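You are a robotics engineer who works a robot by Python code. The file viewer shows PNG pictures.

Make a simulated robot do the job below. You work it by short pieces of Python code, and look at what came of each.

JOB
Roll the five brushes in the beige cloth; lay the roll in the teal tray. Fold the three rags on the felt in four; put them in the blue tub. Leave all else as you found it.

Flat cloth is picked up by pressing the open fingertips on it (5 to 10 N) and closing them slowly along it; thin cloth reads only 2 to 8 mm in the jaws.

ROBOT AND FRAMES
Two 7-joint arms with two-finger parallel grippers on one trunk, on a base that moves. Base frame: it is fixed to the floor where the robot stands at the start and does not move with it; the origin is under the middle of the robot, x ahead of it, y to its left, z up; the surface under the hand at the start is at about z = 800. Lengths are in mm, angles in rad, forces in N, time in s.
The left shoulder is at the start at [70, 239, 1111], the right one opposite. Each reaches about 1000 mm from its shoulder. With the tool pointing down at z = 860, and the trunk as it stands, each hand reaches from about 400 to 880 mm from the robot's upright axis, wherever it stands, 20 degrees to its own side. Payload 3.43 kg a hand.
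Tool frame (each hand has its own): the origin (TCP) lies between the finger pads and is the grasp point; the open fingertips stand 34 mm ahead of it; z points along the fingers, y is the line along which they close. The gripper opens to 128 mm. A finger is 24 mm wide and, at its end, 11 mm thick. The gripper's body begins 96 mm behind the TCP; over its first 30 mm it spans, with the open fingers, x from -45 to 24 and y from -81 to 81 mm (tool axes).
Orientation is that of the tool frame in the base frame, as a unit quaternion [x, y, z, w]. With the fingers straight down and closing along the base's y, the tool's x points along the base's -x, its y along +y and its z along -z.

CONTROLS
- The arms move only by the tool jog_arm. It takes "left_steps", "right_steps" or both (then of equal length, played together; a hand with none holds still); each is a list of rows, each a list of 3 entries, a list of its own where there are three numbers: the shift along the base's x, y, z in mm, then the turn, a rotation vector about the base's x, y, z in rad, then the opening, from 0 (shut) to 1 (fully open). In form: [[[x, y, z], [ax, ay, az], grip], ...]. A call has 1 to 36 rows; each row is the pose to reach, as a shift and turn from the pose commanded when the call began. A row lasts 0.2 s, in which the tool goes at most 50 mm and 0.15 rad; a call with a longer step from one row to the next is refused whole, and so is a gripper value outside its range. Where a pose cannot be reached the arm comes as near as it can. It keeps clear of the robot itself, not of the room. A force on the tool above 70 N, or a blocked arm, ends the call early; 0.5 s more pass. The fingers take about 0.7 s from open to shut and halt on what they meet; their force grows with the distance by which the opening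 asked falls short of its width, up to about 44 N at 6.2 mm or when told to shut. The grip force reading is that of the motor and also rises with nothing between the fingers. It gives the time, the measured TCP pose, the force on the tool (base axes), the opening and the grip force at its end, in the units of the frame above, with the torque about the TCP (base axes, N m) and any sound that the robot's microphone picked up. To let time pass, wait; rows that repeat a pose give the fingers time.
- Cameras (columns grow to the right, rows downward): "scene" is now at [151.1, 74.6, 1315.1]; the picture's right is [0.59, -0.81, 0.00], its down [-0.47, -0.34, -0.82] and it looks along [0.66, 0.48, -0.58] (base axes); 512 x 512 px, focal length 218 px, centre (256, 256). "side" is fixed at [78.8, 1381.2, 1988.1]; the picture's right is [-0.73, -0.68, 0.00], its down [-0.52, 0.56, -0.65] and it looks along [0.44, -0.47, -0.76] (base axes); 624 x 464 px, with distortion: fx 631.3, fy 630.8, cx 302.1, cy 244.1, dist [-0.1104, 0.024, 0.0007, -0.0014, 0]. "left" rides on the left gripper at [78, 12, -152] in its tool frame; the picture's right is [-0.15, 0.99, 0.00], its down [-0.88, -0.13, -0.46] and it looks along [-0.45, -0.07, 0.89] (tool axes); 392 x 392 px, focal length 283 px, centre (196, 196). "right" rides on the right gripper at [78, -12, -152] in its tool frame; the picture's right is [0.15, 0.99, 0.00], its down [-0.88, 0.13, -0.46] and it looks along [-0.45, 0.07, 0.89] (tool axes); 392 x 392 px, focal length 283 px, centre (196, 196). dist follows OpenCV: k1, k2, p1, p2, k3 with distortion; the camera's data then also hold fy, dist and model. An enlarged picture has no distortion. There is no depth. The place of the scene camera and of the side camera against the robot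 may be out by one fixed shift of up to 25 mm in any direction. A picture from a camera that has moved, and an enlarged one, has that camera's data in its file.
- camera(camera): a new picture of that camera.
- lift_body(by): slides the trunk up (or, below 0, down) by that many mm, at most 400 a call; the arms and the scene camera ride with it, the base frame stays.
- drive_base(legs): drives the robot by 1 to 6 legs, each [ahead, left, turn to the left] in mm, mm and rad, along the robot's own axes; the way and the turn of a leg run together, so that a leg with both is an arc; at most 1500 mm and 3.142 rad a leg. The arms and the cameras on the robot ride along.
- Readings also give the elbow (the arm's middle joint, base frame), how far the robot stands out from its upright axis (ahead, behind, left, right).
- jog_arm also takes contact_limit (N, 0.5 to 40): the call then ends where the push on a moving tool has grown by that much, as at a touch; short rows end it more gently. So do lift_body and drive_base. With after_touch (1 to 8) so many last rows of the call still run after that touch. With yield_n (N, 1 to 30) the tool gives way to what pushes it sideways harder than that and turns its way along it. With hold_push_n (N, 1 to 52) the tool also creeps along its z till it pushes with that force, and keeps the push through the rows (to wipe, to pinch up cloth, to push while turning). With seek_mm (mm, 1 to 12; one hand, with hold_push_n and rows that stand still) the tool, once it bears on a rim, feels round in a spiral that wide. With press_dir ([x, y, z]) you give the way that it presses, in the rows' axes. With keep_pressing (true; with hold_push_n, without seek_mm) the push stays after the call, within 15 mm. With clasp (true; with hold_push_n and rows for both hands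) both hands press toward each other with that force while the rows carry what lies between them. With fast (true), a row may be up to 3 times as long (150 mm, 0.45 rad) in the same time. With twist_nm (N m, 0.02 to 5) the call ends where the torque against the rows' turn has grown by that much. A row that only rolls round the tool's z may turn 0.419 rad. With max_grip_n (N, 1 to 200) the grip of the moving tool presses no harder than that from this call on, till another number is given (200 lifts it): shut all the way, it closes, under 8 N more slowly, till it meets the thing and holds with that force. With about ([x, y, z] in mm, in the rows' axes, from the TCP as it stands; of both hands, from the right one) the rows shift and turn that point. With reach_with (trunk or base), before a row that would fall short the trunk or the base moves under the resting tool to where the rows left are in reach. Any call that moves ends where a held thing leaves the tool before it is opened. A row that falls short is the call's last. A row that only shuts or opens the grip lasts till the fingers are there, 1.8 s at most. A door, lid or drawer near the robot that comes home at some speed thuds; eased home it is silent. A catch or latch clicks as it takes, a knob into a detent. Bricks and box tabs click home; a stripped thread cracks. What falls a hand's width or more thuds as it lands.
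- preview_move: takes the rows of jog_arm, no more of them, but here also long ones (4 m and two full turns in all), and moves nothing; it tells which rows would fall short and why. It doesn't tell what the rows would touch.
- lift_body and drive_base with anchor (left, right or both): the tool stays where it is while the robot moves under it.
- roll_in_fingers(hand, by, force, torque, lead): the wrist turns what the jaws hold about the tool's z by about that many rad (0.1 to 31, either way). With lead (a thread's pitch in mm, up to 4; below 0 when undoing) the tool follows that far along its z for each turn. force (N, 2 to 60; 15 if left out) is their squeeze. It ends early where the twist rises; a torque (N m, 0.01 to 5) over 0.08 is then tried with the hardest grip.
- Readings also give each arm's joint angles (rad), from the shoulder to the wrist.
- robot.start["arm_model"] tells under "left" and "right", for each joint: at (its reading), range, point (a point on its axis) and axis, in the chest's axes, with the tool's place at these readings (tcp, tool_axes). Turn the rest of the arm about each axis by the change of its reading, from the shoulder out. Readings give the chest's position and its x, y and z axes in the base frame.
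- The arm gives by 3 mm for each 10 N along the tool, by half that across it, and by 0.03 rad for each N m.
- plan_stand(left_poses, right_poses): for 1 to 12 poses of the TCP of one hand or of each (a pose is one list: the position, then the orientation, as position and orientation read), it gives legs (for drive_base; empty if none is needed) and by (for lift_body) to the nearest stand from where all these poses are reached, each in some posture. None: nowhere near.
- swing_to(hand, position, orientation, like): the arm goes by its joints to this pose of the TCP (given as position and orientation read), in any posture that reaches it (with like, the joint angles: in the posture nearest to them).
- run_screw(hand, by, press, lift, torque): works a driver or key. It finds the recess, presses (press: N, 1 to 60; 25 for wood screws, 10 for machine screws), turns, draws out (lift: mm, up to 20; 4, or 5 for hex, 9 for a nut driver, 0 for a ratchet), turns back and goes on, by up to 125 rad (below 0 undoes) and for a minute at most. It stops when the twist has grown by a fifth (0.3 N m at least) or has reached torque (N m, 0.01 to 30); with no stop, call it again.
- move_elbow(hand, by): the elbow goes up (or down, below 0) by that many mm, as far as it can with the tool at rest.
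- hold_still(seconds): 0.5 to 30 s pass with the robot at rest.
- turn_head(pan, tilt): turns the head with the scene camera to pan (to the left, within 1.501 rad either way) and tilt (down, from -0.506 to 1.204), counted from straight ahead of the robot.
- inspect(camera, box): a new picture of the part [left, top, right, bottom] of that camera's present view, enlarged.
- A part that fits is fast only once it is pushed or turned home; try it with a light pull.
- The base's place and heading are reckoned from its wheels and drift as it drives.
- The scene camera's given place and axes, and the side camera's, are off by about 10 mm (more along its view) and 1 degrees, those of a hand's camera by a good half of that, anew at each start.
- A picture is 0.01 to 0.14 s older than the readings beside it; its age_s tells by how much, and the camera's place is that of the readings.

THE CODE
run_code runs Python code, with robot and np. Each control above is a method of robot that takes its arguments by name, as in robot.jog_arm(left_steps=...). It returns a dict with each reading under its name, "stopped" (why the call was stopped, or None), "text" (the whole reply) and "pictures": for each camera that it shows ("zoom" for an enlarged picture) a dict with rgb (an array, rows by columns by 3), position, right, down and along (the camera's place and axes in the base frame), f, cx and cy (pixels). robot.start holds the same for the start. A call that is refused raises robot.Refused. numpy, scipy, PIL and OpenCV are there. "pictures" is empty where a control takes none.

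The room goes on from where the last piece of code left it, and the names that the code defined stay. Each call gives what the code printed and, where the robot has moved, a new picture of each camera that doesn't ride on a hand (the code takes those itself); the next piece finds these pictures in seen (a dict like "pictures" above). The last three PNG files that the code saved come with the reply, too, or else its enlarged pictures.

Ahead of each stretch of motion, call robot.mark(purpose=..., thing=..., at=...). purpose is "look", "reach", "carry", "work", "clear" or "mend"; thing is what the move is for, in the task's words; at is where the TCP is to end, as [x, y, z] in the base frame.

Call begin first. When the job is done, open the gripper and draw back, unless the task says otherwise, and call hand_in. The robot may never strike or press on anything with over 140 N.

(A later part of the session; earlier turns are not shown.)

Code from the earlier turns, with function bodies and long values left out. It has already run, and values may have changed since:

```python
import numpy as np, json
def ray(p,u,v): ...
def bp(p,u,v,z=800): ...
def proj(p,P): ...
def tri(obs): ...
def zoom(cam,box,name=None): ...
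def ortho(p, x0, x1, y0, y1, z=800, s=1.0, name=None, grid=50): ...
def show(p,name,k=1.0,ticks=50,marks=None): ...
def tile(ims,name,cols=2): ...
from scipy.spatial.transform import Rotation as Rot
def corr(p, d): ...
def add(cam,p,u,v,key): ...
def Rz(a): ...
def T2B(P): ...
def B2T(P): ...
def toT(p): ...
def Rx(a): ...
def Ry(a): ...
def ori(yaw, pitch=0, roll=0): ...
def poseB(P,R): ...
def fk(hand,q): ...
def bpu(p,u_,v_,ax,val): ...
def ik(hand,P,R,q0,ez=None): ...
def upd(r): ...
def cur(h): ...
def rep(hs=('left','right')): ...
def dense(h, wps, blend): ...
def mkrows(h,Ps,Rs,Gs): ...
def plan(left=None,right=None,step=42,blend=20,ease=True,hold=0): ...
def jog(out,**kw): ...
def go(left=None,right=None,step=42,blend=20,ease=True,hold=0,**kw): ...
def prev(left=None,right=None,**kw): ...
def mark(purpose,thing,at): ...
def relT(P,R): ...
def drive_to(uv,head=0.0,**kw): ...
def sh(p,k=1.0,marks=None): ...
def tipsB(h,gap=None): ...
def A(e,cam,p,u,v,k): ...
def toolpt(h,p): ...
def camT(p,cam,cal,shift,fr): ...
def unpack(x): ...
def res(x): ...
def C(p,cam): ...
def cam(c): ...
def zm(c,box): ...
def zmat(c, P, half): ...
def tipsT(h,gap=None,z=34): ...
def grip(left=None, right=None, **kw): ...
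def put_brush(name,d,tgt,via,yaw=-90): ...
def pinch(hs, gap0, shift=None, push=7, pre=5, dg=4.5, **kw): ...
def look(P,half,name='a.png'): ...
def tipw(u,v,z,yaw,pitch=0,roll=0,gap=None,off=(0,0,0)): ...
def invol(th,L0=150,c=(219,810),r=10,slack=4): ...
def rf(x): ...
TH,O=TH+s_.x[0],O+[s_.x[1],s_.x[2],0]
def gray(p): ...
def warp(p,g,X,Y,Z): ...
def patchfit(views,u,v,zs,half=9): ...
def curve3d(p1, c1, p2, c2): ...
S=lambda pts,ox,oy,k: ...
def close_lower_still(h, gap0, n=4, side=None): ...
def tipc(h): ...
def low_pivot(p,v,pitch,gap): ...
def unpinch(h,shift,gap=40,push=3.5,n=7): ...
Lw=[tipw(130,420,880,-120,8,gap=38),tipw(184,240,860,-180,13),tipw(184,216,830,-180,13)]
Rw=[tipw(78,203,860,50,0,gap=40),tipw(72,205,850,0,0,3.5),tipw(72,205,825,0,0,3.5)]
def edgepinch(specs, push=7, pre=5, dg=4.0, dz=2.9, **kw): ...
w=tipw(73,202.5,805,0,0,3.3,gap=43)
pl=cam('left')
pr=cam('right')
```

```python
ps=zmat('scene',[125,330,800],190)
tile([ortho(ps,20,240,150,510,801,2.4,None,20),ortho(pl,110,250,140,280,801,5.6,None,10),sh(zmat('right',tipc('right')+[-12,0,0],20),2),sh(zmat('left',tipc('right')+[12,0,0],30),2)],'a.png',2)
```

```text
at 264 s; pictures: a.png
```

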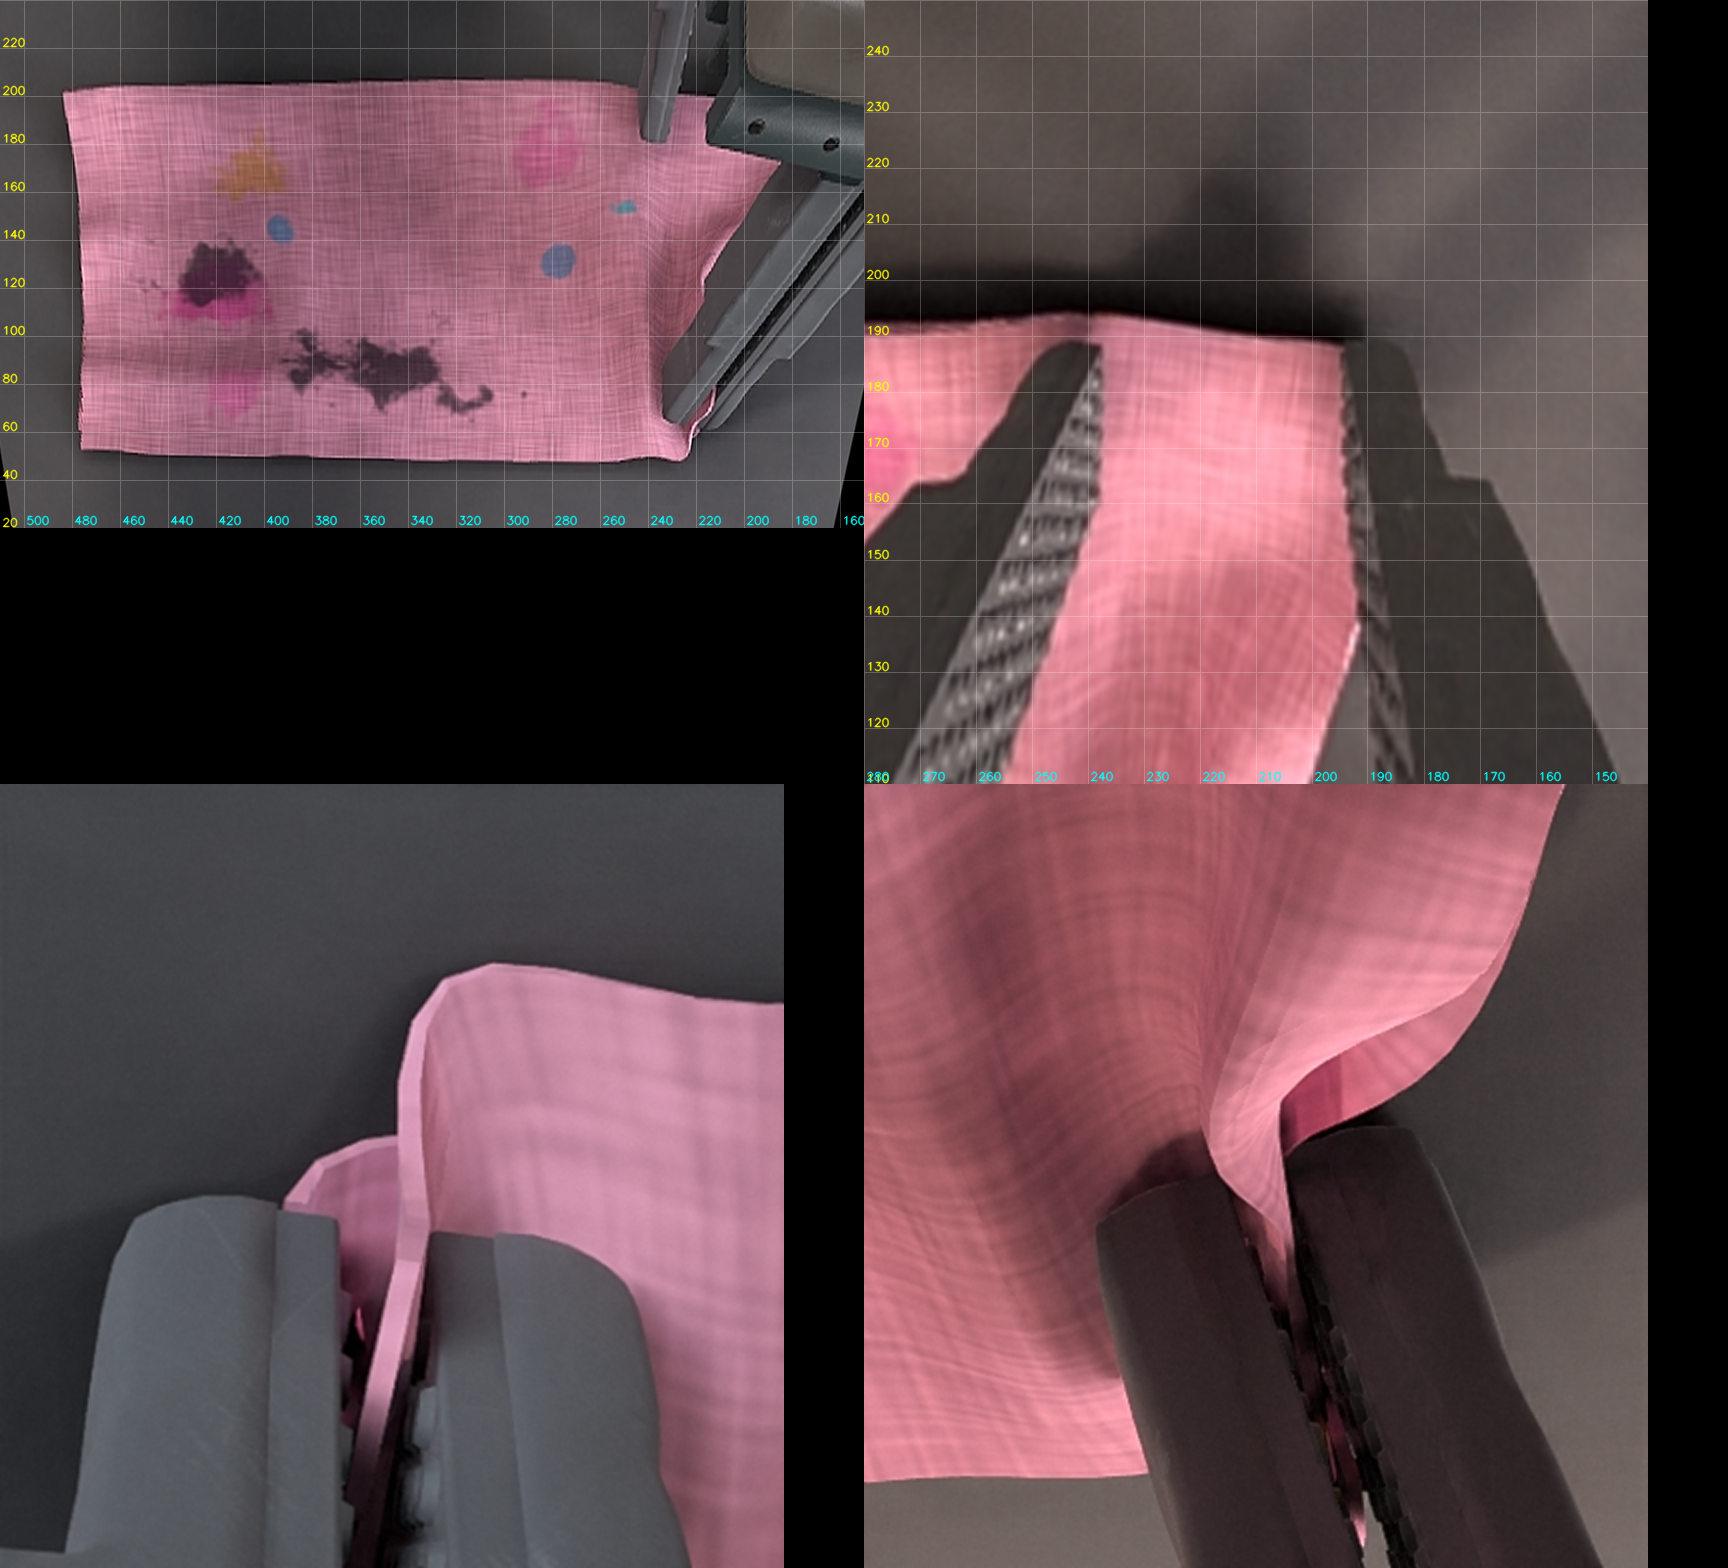

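```python
w=tipw(176,216,806,-180,13,gap=40)
mark('work','pink rag',w[0])
go(left=[w],step=8)
pinch(['left'],40,shift={'left':[0,10,0]},push=7,pre=4,press_dir=[0,0,-1])
rep()
pl=cam('left');pr=cam('right')
ps=zmat('scene',[125,330,800],190)
tile([ortho(ps,20,240,150,510,801,2.2,None,20),sh(pl,2),sh(zmat('right',tipc('left')+[-12,0,0],40),2),sh(zmat('left',tipc('left')+[12,0,0],30),2)],'a.png',2)
```

```text
left P [183.5 224.1 837.7] x [0.98, -0.01, -0.22] z [-0.22, -0.01, -0.98] gap 2.7 gf 5.7 F [ 0.6 -3.9  6.3] elb [ 117.7  545.6 1077. ] q [1.49, -0.03, -1.56, 1.3, 1.71, -1.61, -1.82]
right P [ 73.6 215.2 835.9] x [-1.0, 0.0, 0.0] z [-0.0, 0.23, -0.97] gap 3.0 gf 44.1 F [ 1.6 -0.6  4.9] elb [  28.6 -140.  1211. ] q [1.92, 0.69, -2.15, 2.3, 1.55, -0.91, 1.54]
stopped: None | clock 272.3 | chest z 1108.5
at 272 s; pictures: scene, side, a.png
```

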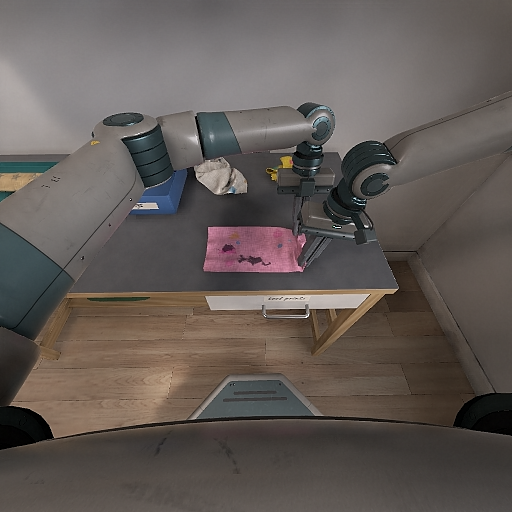

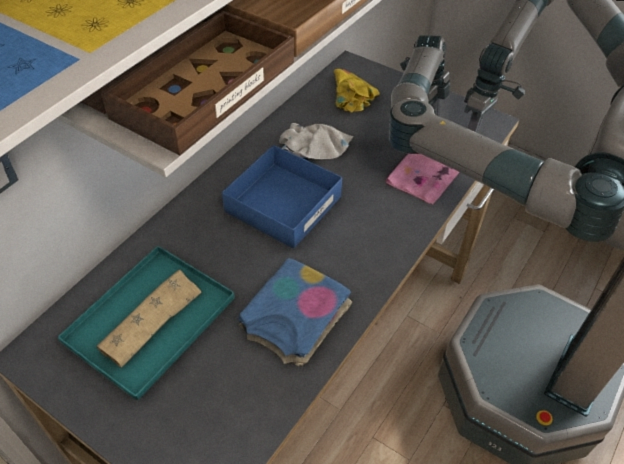

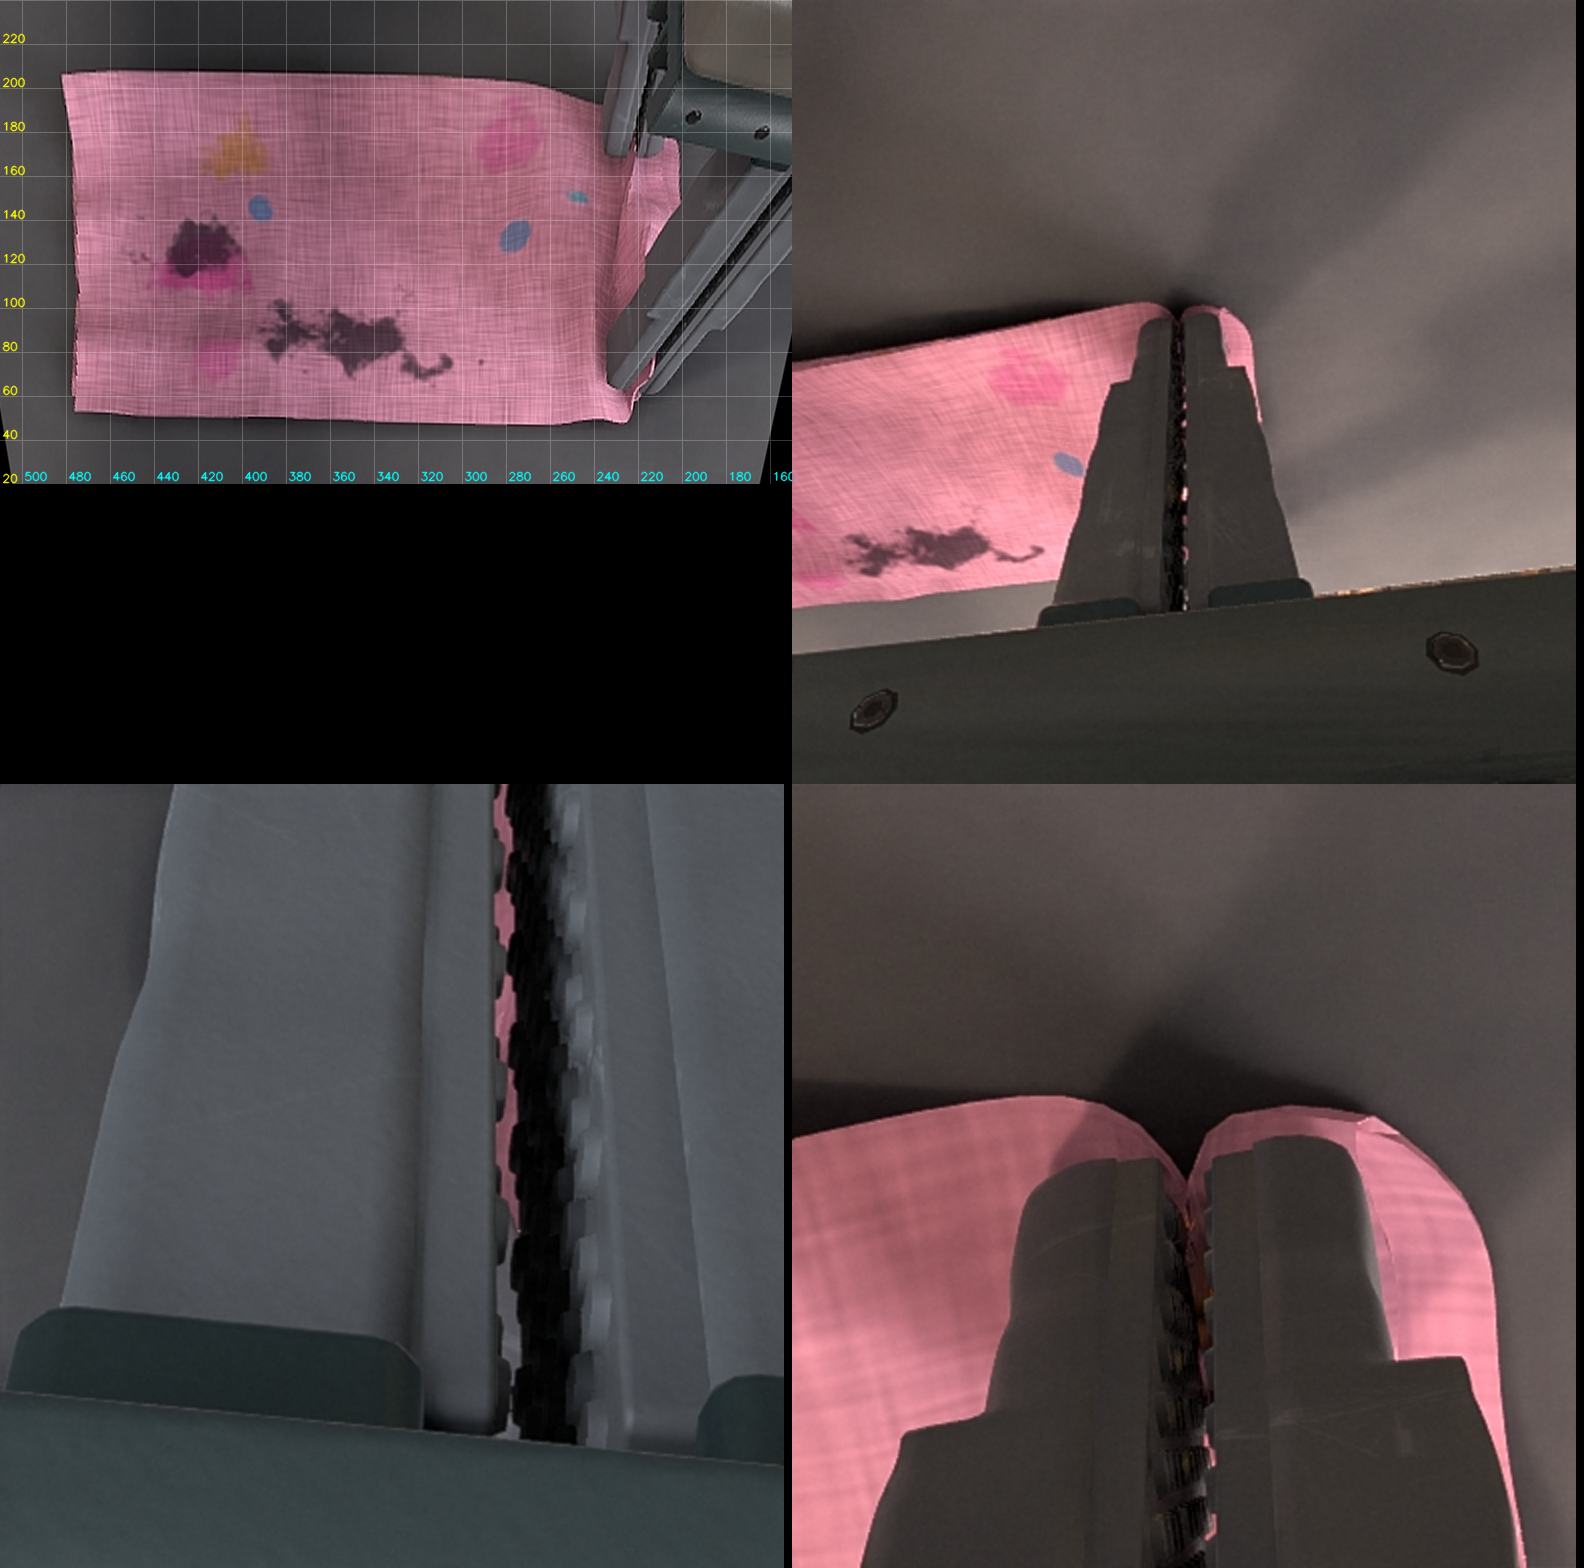

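```python
print(tipc('left'),tipc('right'))
def flipw(u,yaw,pitch,pts): return [tipw(u,v,z,yaw,pitch,r,gap=0) for v,z,r in pts]
Lw=flipw(177,-180,13,[(232,825,0),(262,868,-8),(325,888,-20),(385,866,-32),(418,835,-38)])
Rw=flipw(72,0,0,[(228,827,10),(260,872,-2),(327,893,-16),(392,868,-30),(427,835,-38)])
prev(left=Lw,right=Rw,step=25)
print([j['range'] for j in robot.start['arm_model']['right']['joints']] if 'joints' in robot.start['arm_model']['right'] else robot.start['arm_model']['right'])
```

```text
[176.  223.9 804.5] [ 73.6 222.9 802.8]
14 rows: every row is in reach
{'at': [1.70554, -0.05288, -1.4591, 1.09101, -1.49889, 1.72369, -1.98374], 'range': [[-1.15192, 2.96706], [-0.40143, 2.56563], [-2.56563, 2.56563], [0.03491, 2.51327], [-2.86234, 2.86234], [-2.00713, 2.00713], [-3.00197, 3.00197]], 'point': [[67.1, -166.2, 0.1], [67.1, -242.3, -0.1], [194.2, -235.6, 17.5], [488.6, -187.4, 62.0], [561.0, -103.5, 81.3], [651.9, 103.5, 117.3], [652.1, 103.7, 62.3]], 'axis': [[0.0, -1.0, -0.0026], [0.137, 0.0026, -0.9906], [0.9892, 0.0525, 0.137], [-0.1303, -0.1139, 0.9849], [0.397, 0.9043, 0.1571], [-0.9155, 0.4022, -0.0018], [0.0035, 0.0037, -1.0]], 'slides': [False, False, False, False, False, False, False], 'tcp': [652.7, 104.4, -118.7], 'tool_axes': [[-1.0, 0.001, -0.0035], [0.001, 1.0, 0.0037], [0.0035, 0.0037, -1.0]]}
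at 272 s; pictures: scene, side
```

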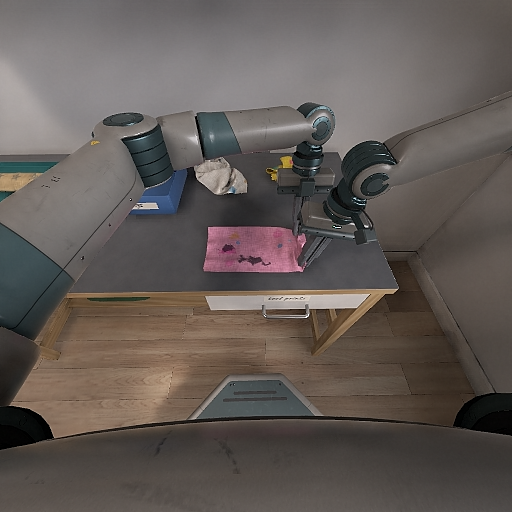

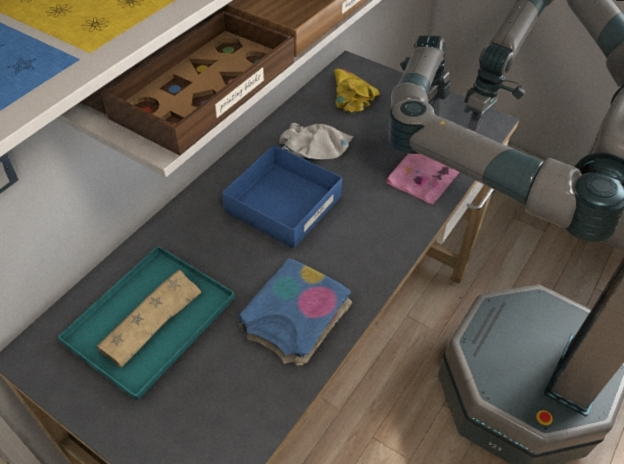

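```python
mark('work','pink rag',Rw[3][0])
go(left=Lw[:4],right=Rw[:4],step=22)
rep()
pl=cam('left');pr=cam('right')
ps=zmat('scene',[125,370,820],150)
tile([sh(ps,1.5),sh(zmat('side',[125,370,820],150),1.3),sh(pl,2),sh(pr,2)],'a.png',2)
```

```text
left P [184.7 403.9 889.9] x [0.97, -0.12, -0.2] z [-0.23, -0.51, -0.83] gap 2.7 gf 5.5 F [0.4 1.6 0.2] elb [  55.1  803.  1028. ] q [1.33, 0.59, -1.26, 1.74, 1.85, -1.39, -2.1]
right P [ 72.  408.9 894.9] x [-1.0, 0.0, -0.0] z [-0.0, -0.51, -0.86] gap 3.0 gf 44.3 F [-0.1  1.1 -0.3] elb [  66.8  238.8 1279. ] q [2.04, -0.23, -2.06, 1.7, 2.08, -1.5, 1.66]
stopped: None | clock 276.4 | chest z 1108.0
at 276 s; pictures: scene, side, a.png
```

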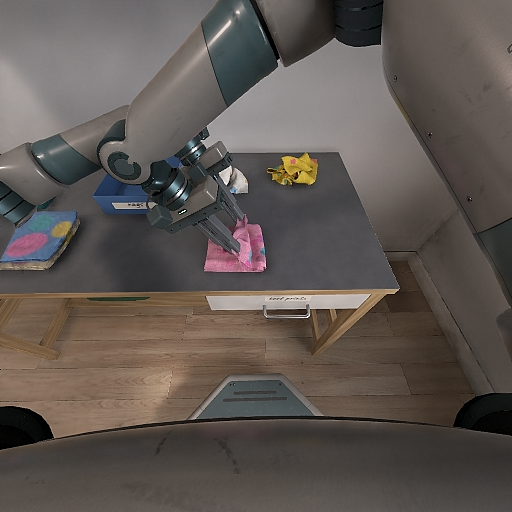

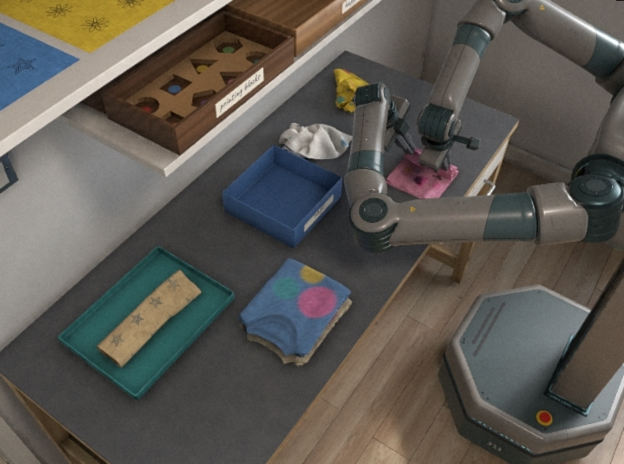

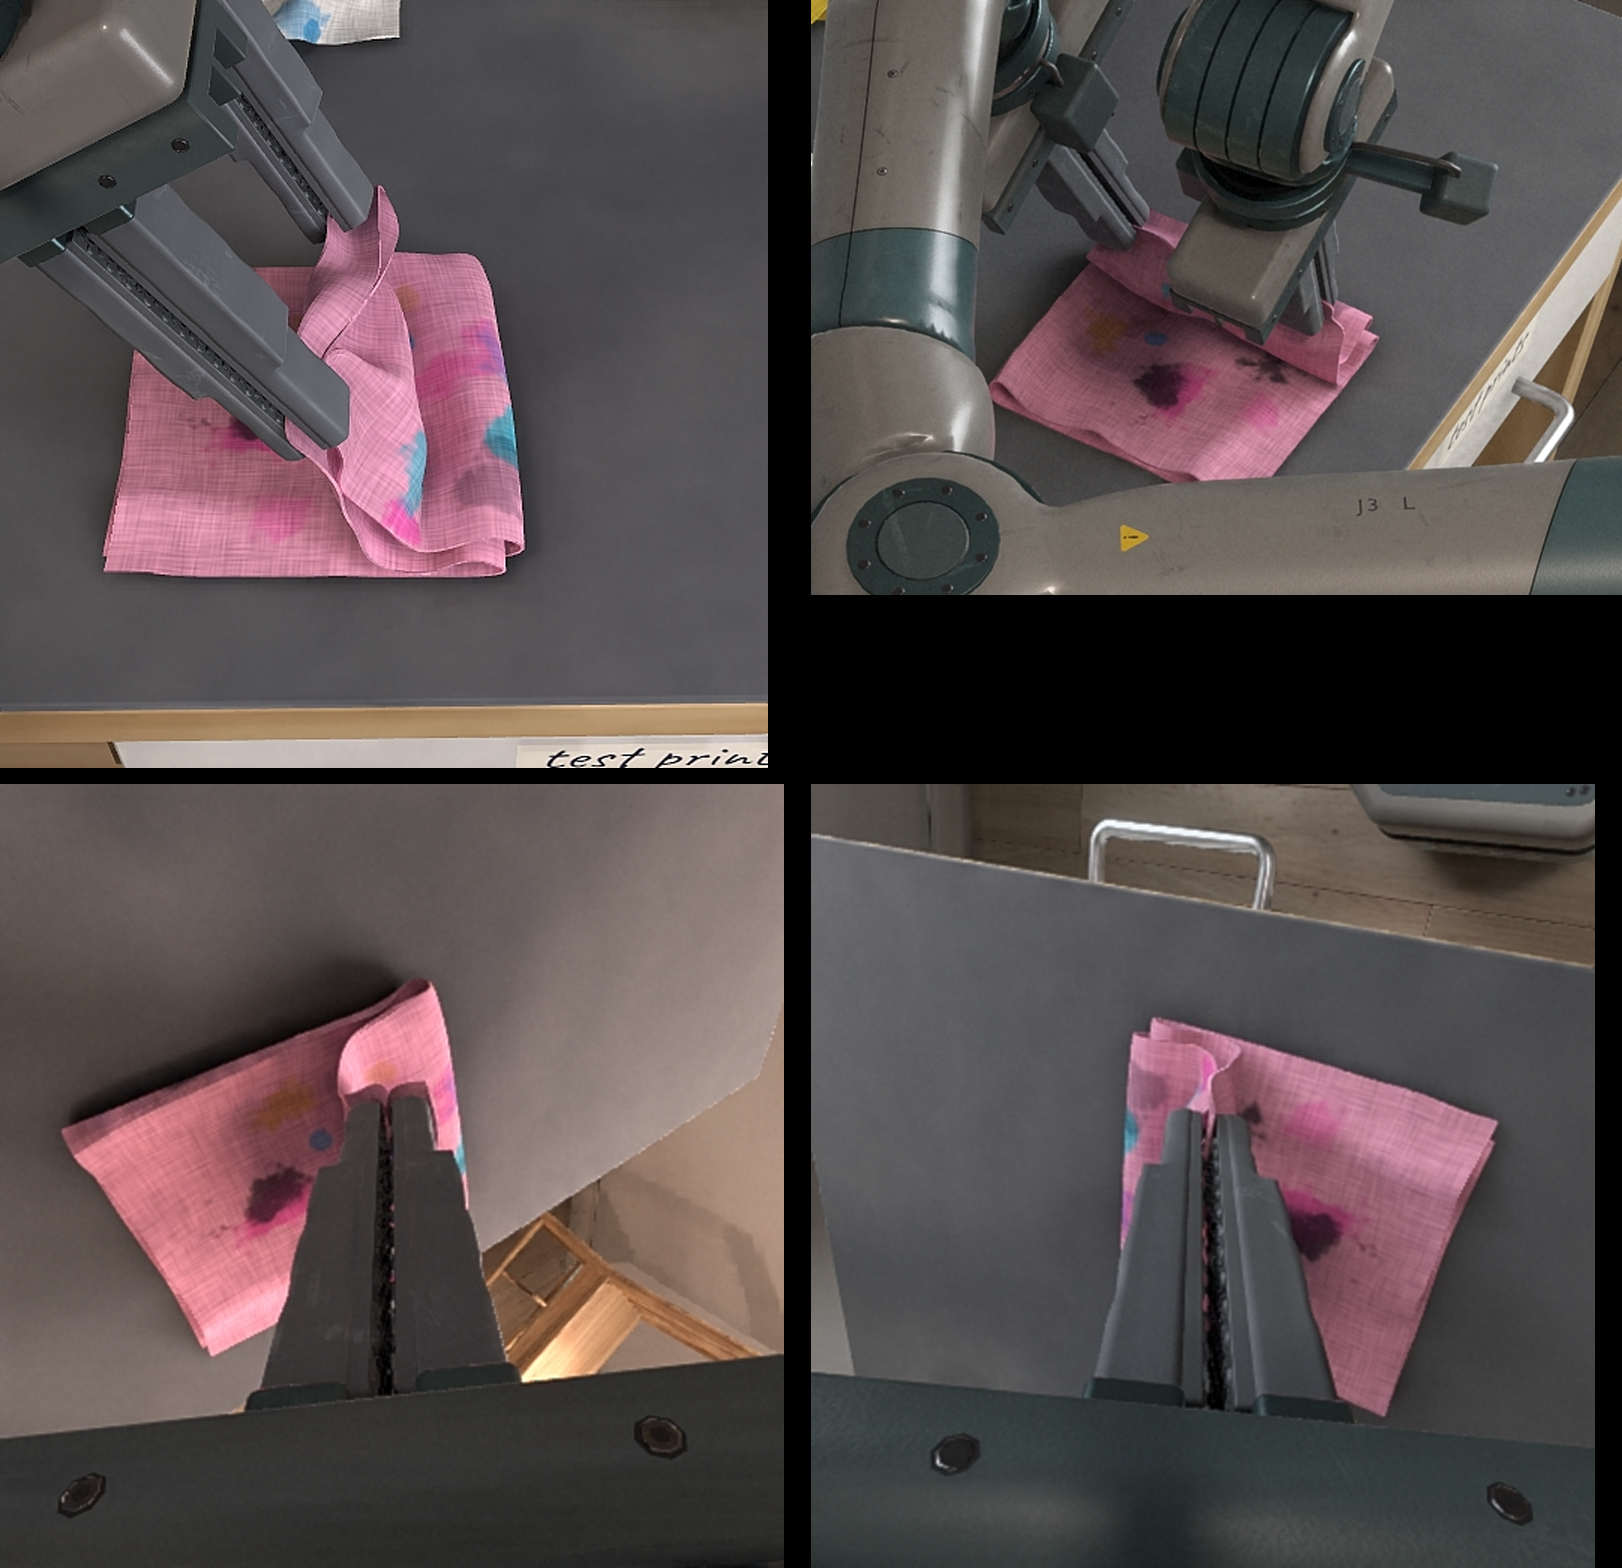

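```python
tile([ortho(ps,20,240,280,510,802,3.4,None,10),ortho(pr,20,240,280,510,802,3.4,None,10),ortho(pl,20,240,280,510,802,3.4,None,10),sh(zmat('scene',tipc('right')+[0,-10,-15],55),1.5)],'a.png',2)
print(tipc('left'),tipc('right'))
```

```text
[177.  386.7 861.7] [ 72.  391.7 865.6]
at 276 s; pictures: a.png
```

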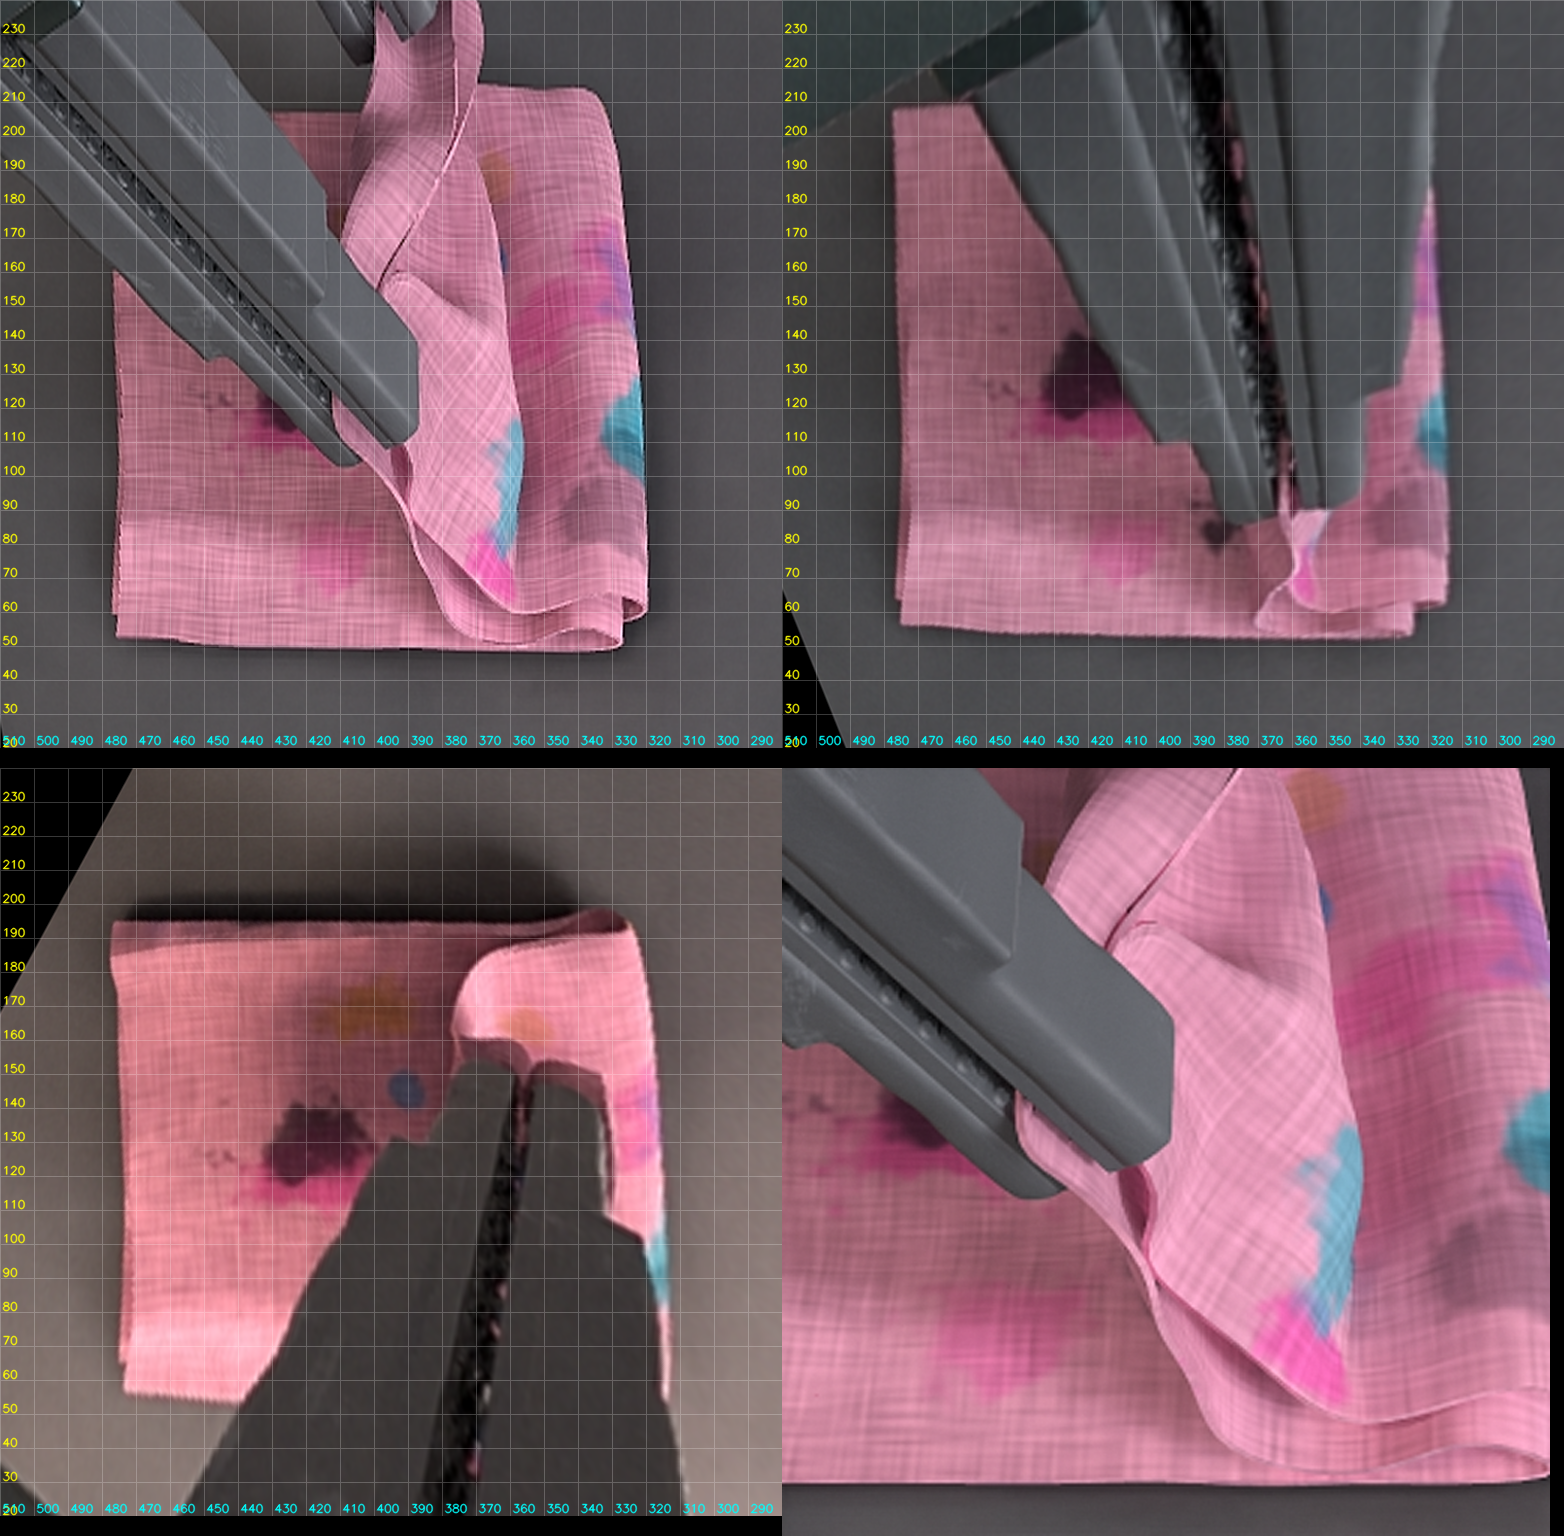

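```python
Lw=flipw(180,-180,13,[(415,842,-37),(433,820,-42)])
Rw=flipw(71,0,0,[(423,842,-36),(442,818,-42)])
prev(left=Lw,right=Rw,step=16)
mark('work','pink rag',Rw[-1][0])
go(left=Lw,right=Rw,step=16)
rep()
pl=cam('left');pr=cam('right')
ps=zmat('scene',[125,400,810],130)
tile([ortho(ps,20,240,280,510,805,3.4,None,10),sh(zmat('side',[125,410,820],110),1.3),sh(pl,2),sh(pr,2)],'a.png',2)
```

```text
6 rows: every row is in reach
left P [187.4 455.5 844.8] x [0.97, -0.15, -0.17] z [-0.23, -0.65, -0.72] gap 2.7 gf 6.0 F [ 0.8  1.5 -0.3] elb [  5.4 852.6 981. ] q [1.15, 0.72, -1.19, 1.72, 1.92, -1.29, -2.37]
right P [ 71.1 464.3 843.2] x [-1.0, -0.0, 0.0] z [-0.0, -0.67, -0.74] gap 3.0 gf 43.8 F [0.6 0.9 0. ] elb [  72.1  308.9 1154. ] q [1.73, -0.41, -1.99, 1.36, 1.91, -1.87, 1.68]
stopped: None | clock 278.2 | chest z 1107.6
at 278 s; pictures: scene, side, a.png
```

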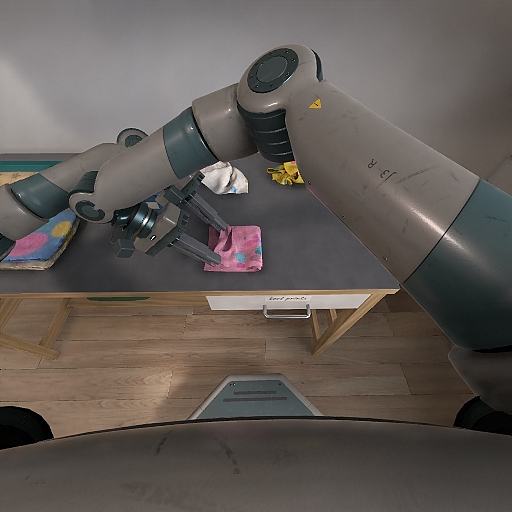

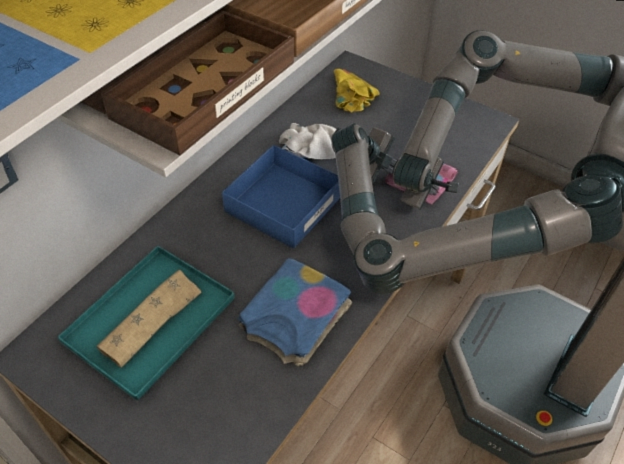

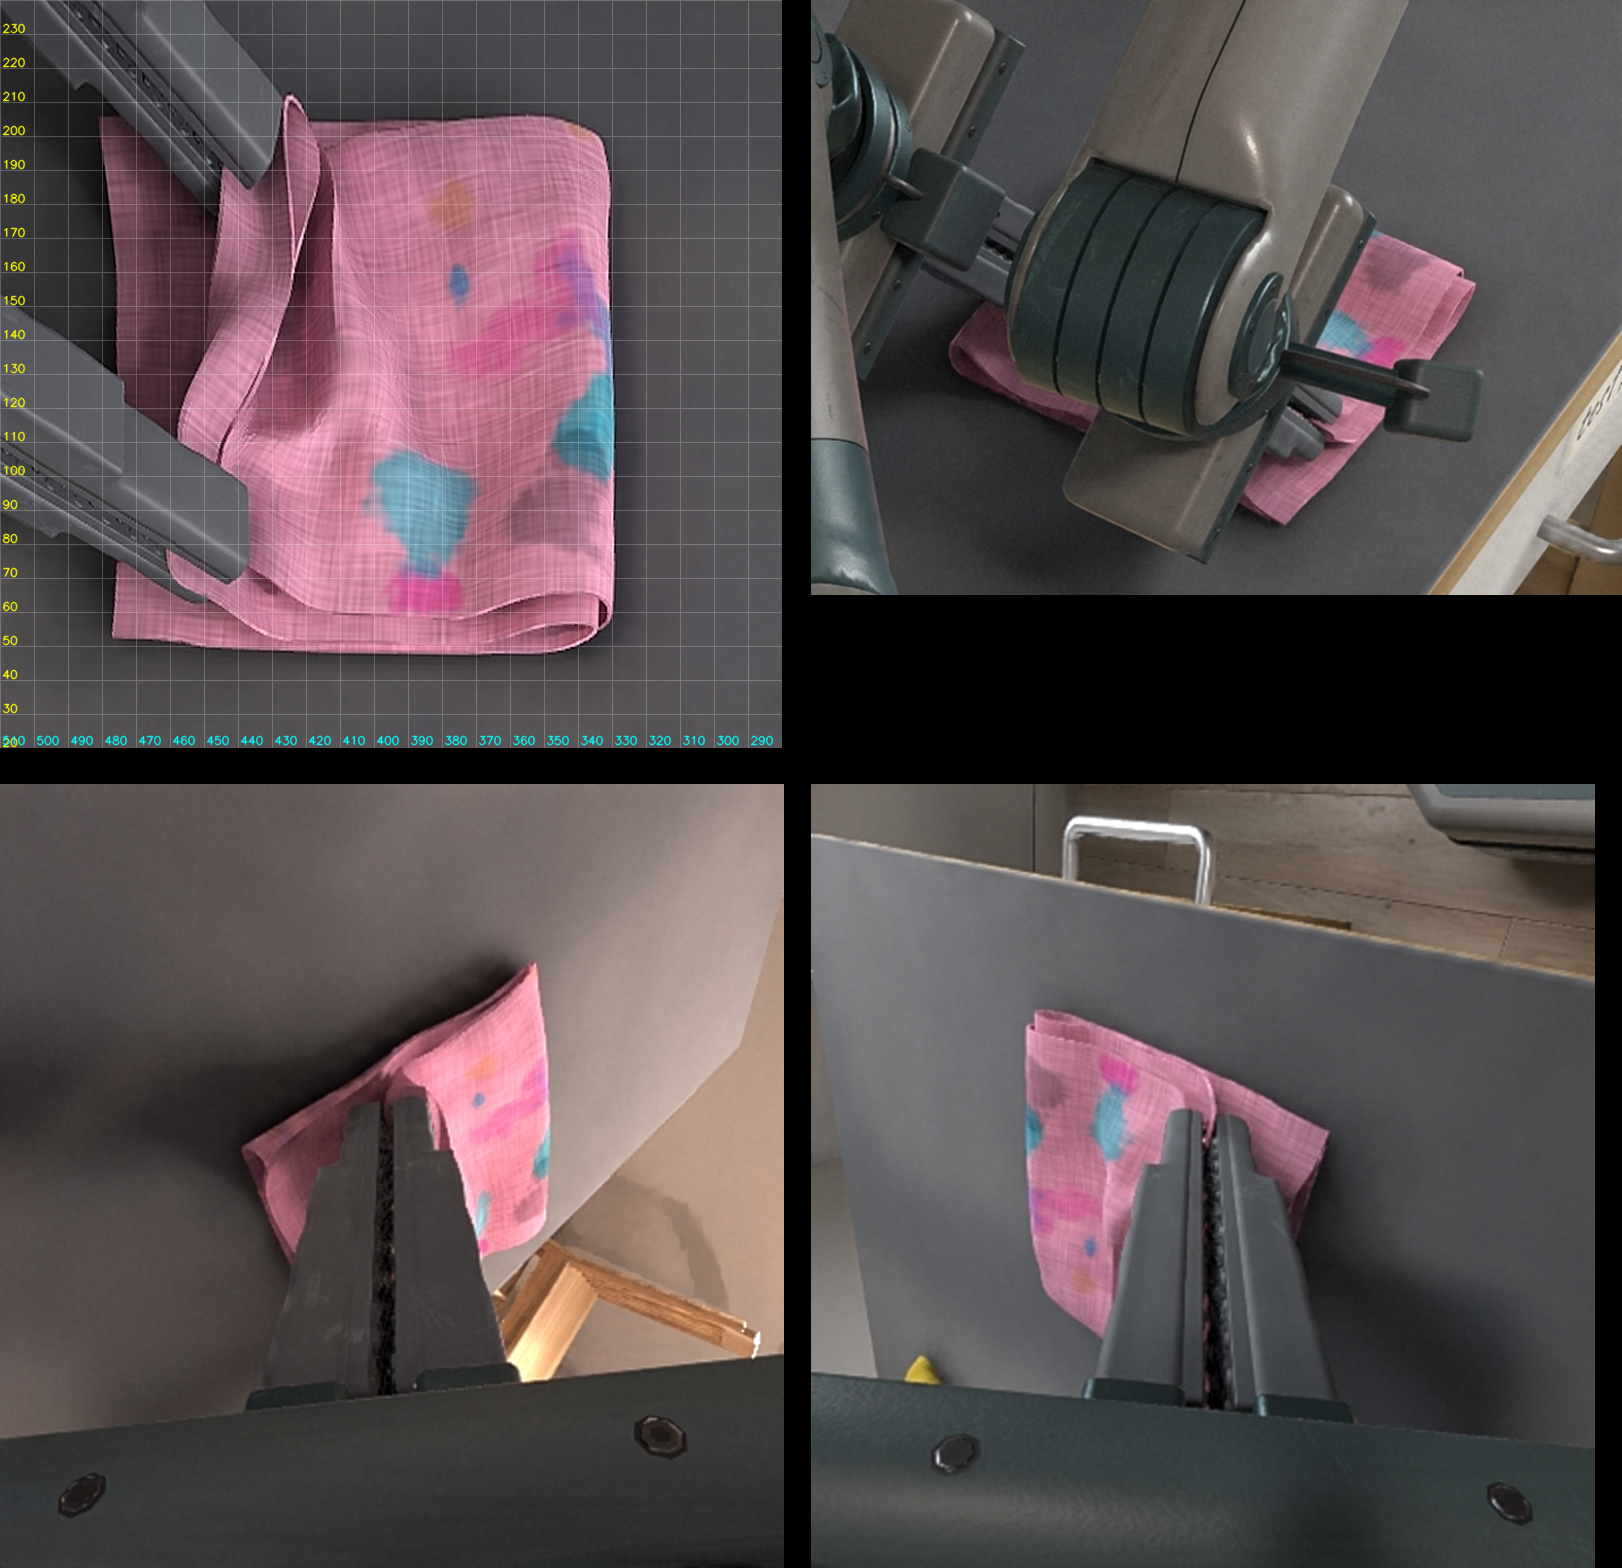

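```python
def back(h,d,gap,extra=(0,0,0)):
    P,R=cur(h);return (P-R[:,2]*d+np.array(extra,float),None,gap)
w=[back('left',3,12,(0,2,0)),back('left',22,14,(0,14,-4)),back('left',50,16,(0,22,0))]
mark('clear','pink rag',w[-1][0])
go(left=w,step=12,blend=6,ease=False)
rep(['left'])
pl=cam('left');pr=cam('right')
ps=zmat('scene',[125,400,810],130)
tile([ortho(ps,20,240,280,510,805,3.4,None,10),sh(zmat('side',[125,410,820],110),1.3),sh(pl,2),sh(pr,2)],'a.png',2)
```

```text
left P [199.2 510.2 880.4] x [0.97, -0.15, -0.17] z [-0.23, -0.66, -0.72] gap 15.6 gf 0.1 F [1.7 2.1 0.8] elb [  -8.8  877.2 1004. ] q [1.2, 0.8, -1.15, 1.68, 2.01, -1.39, -2.44]
stopped: None | clock 280.0 | chest z 1108.3
at 280 s; pictures: scene, side, a.png
```

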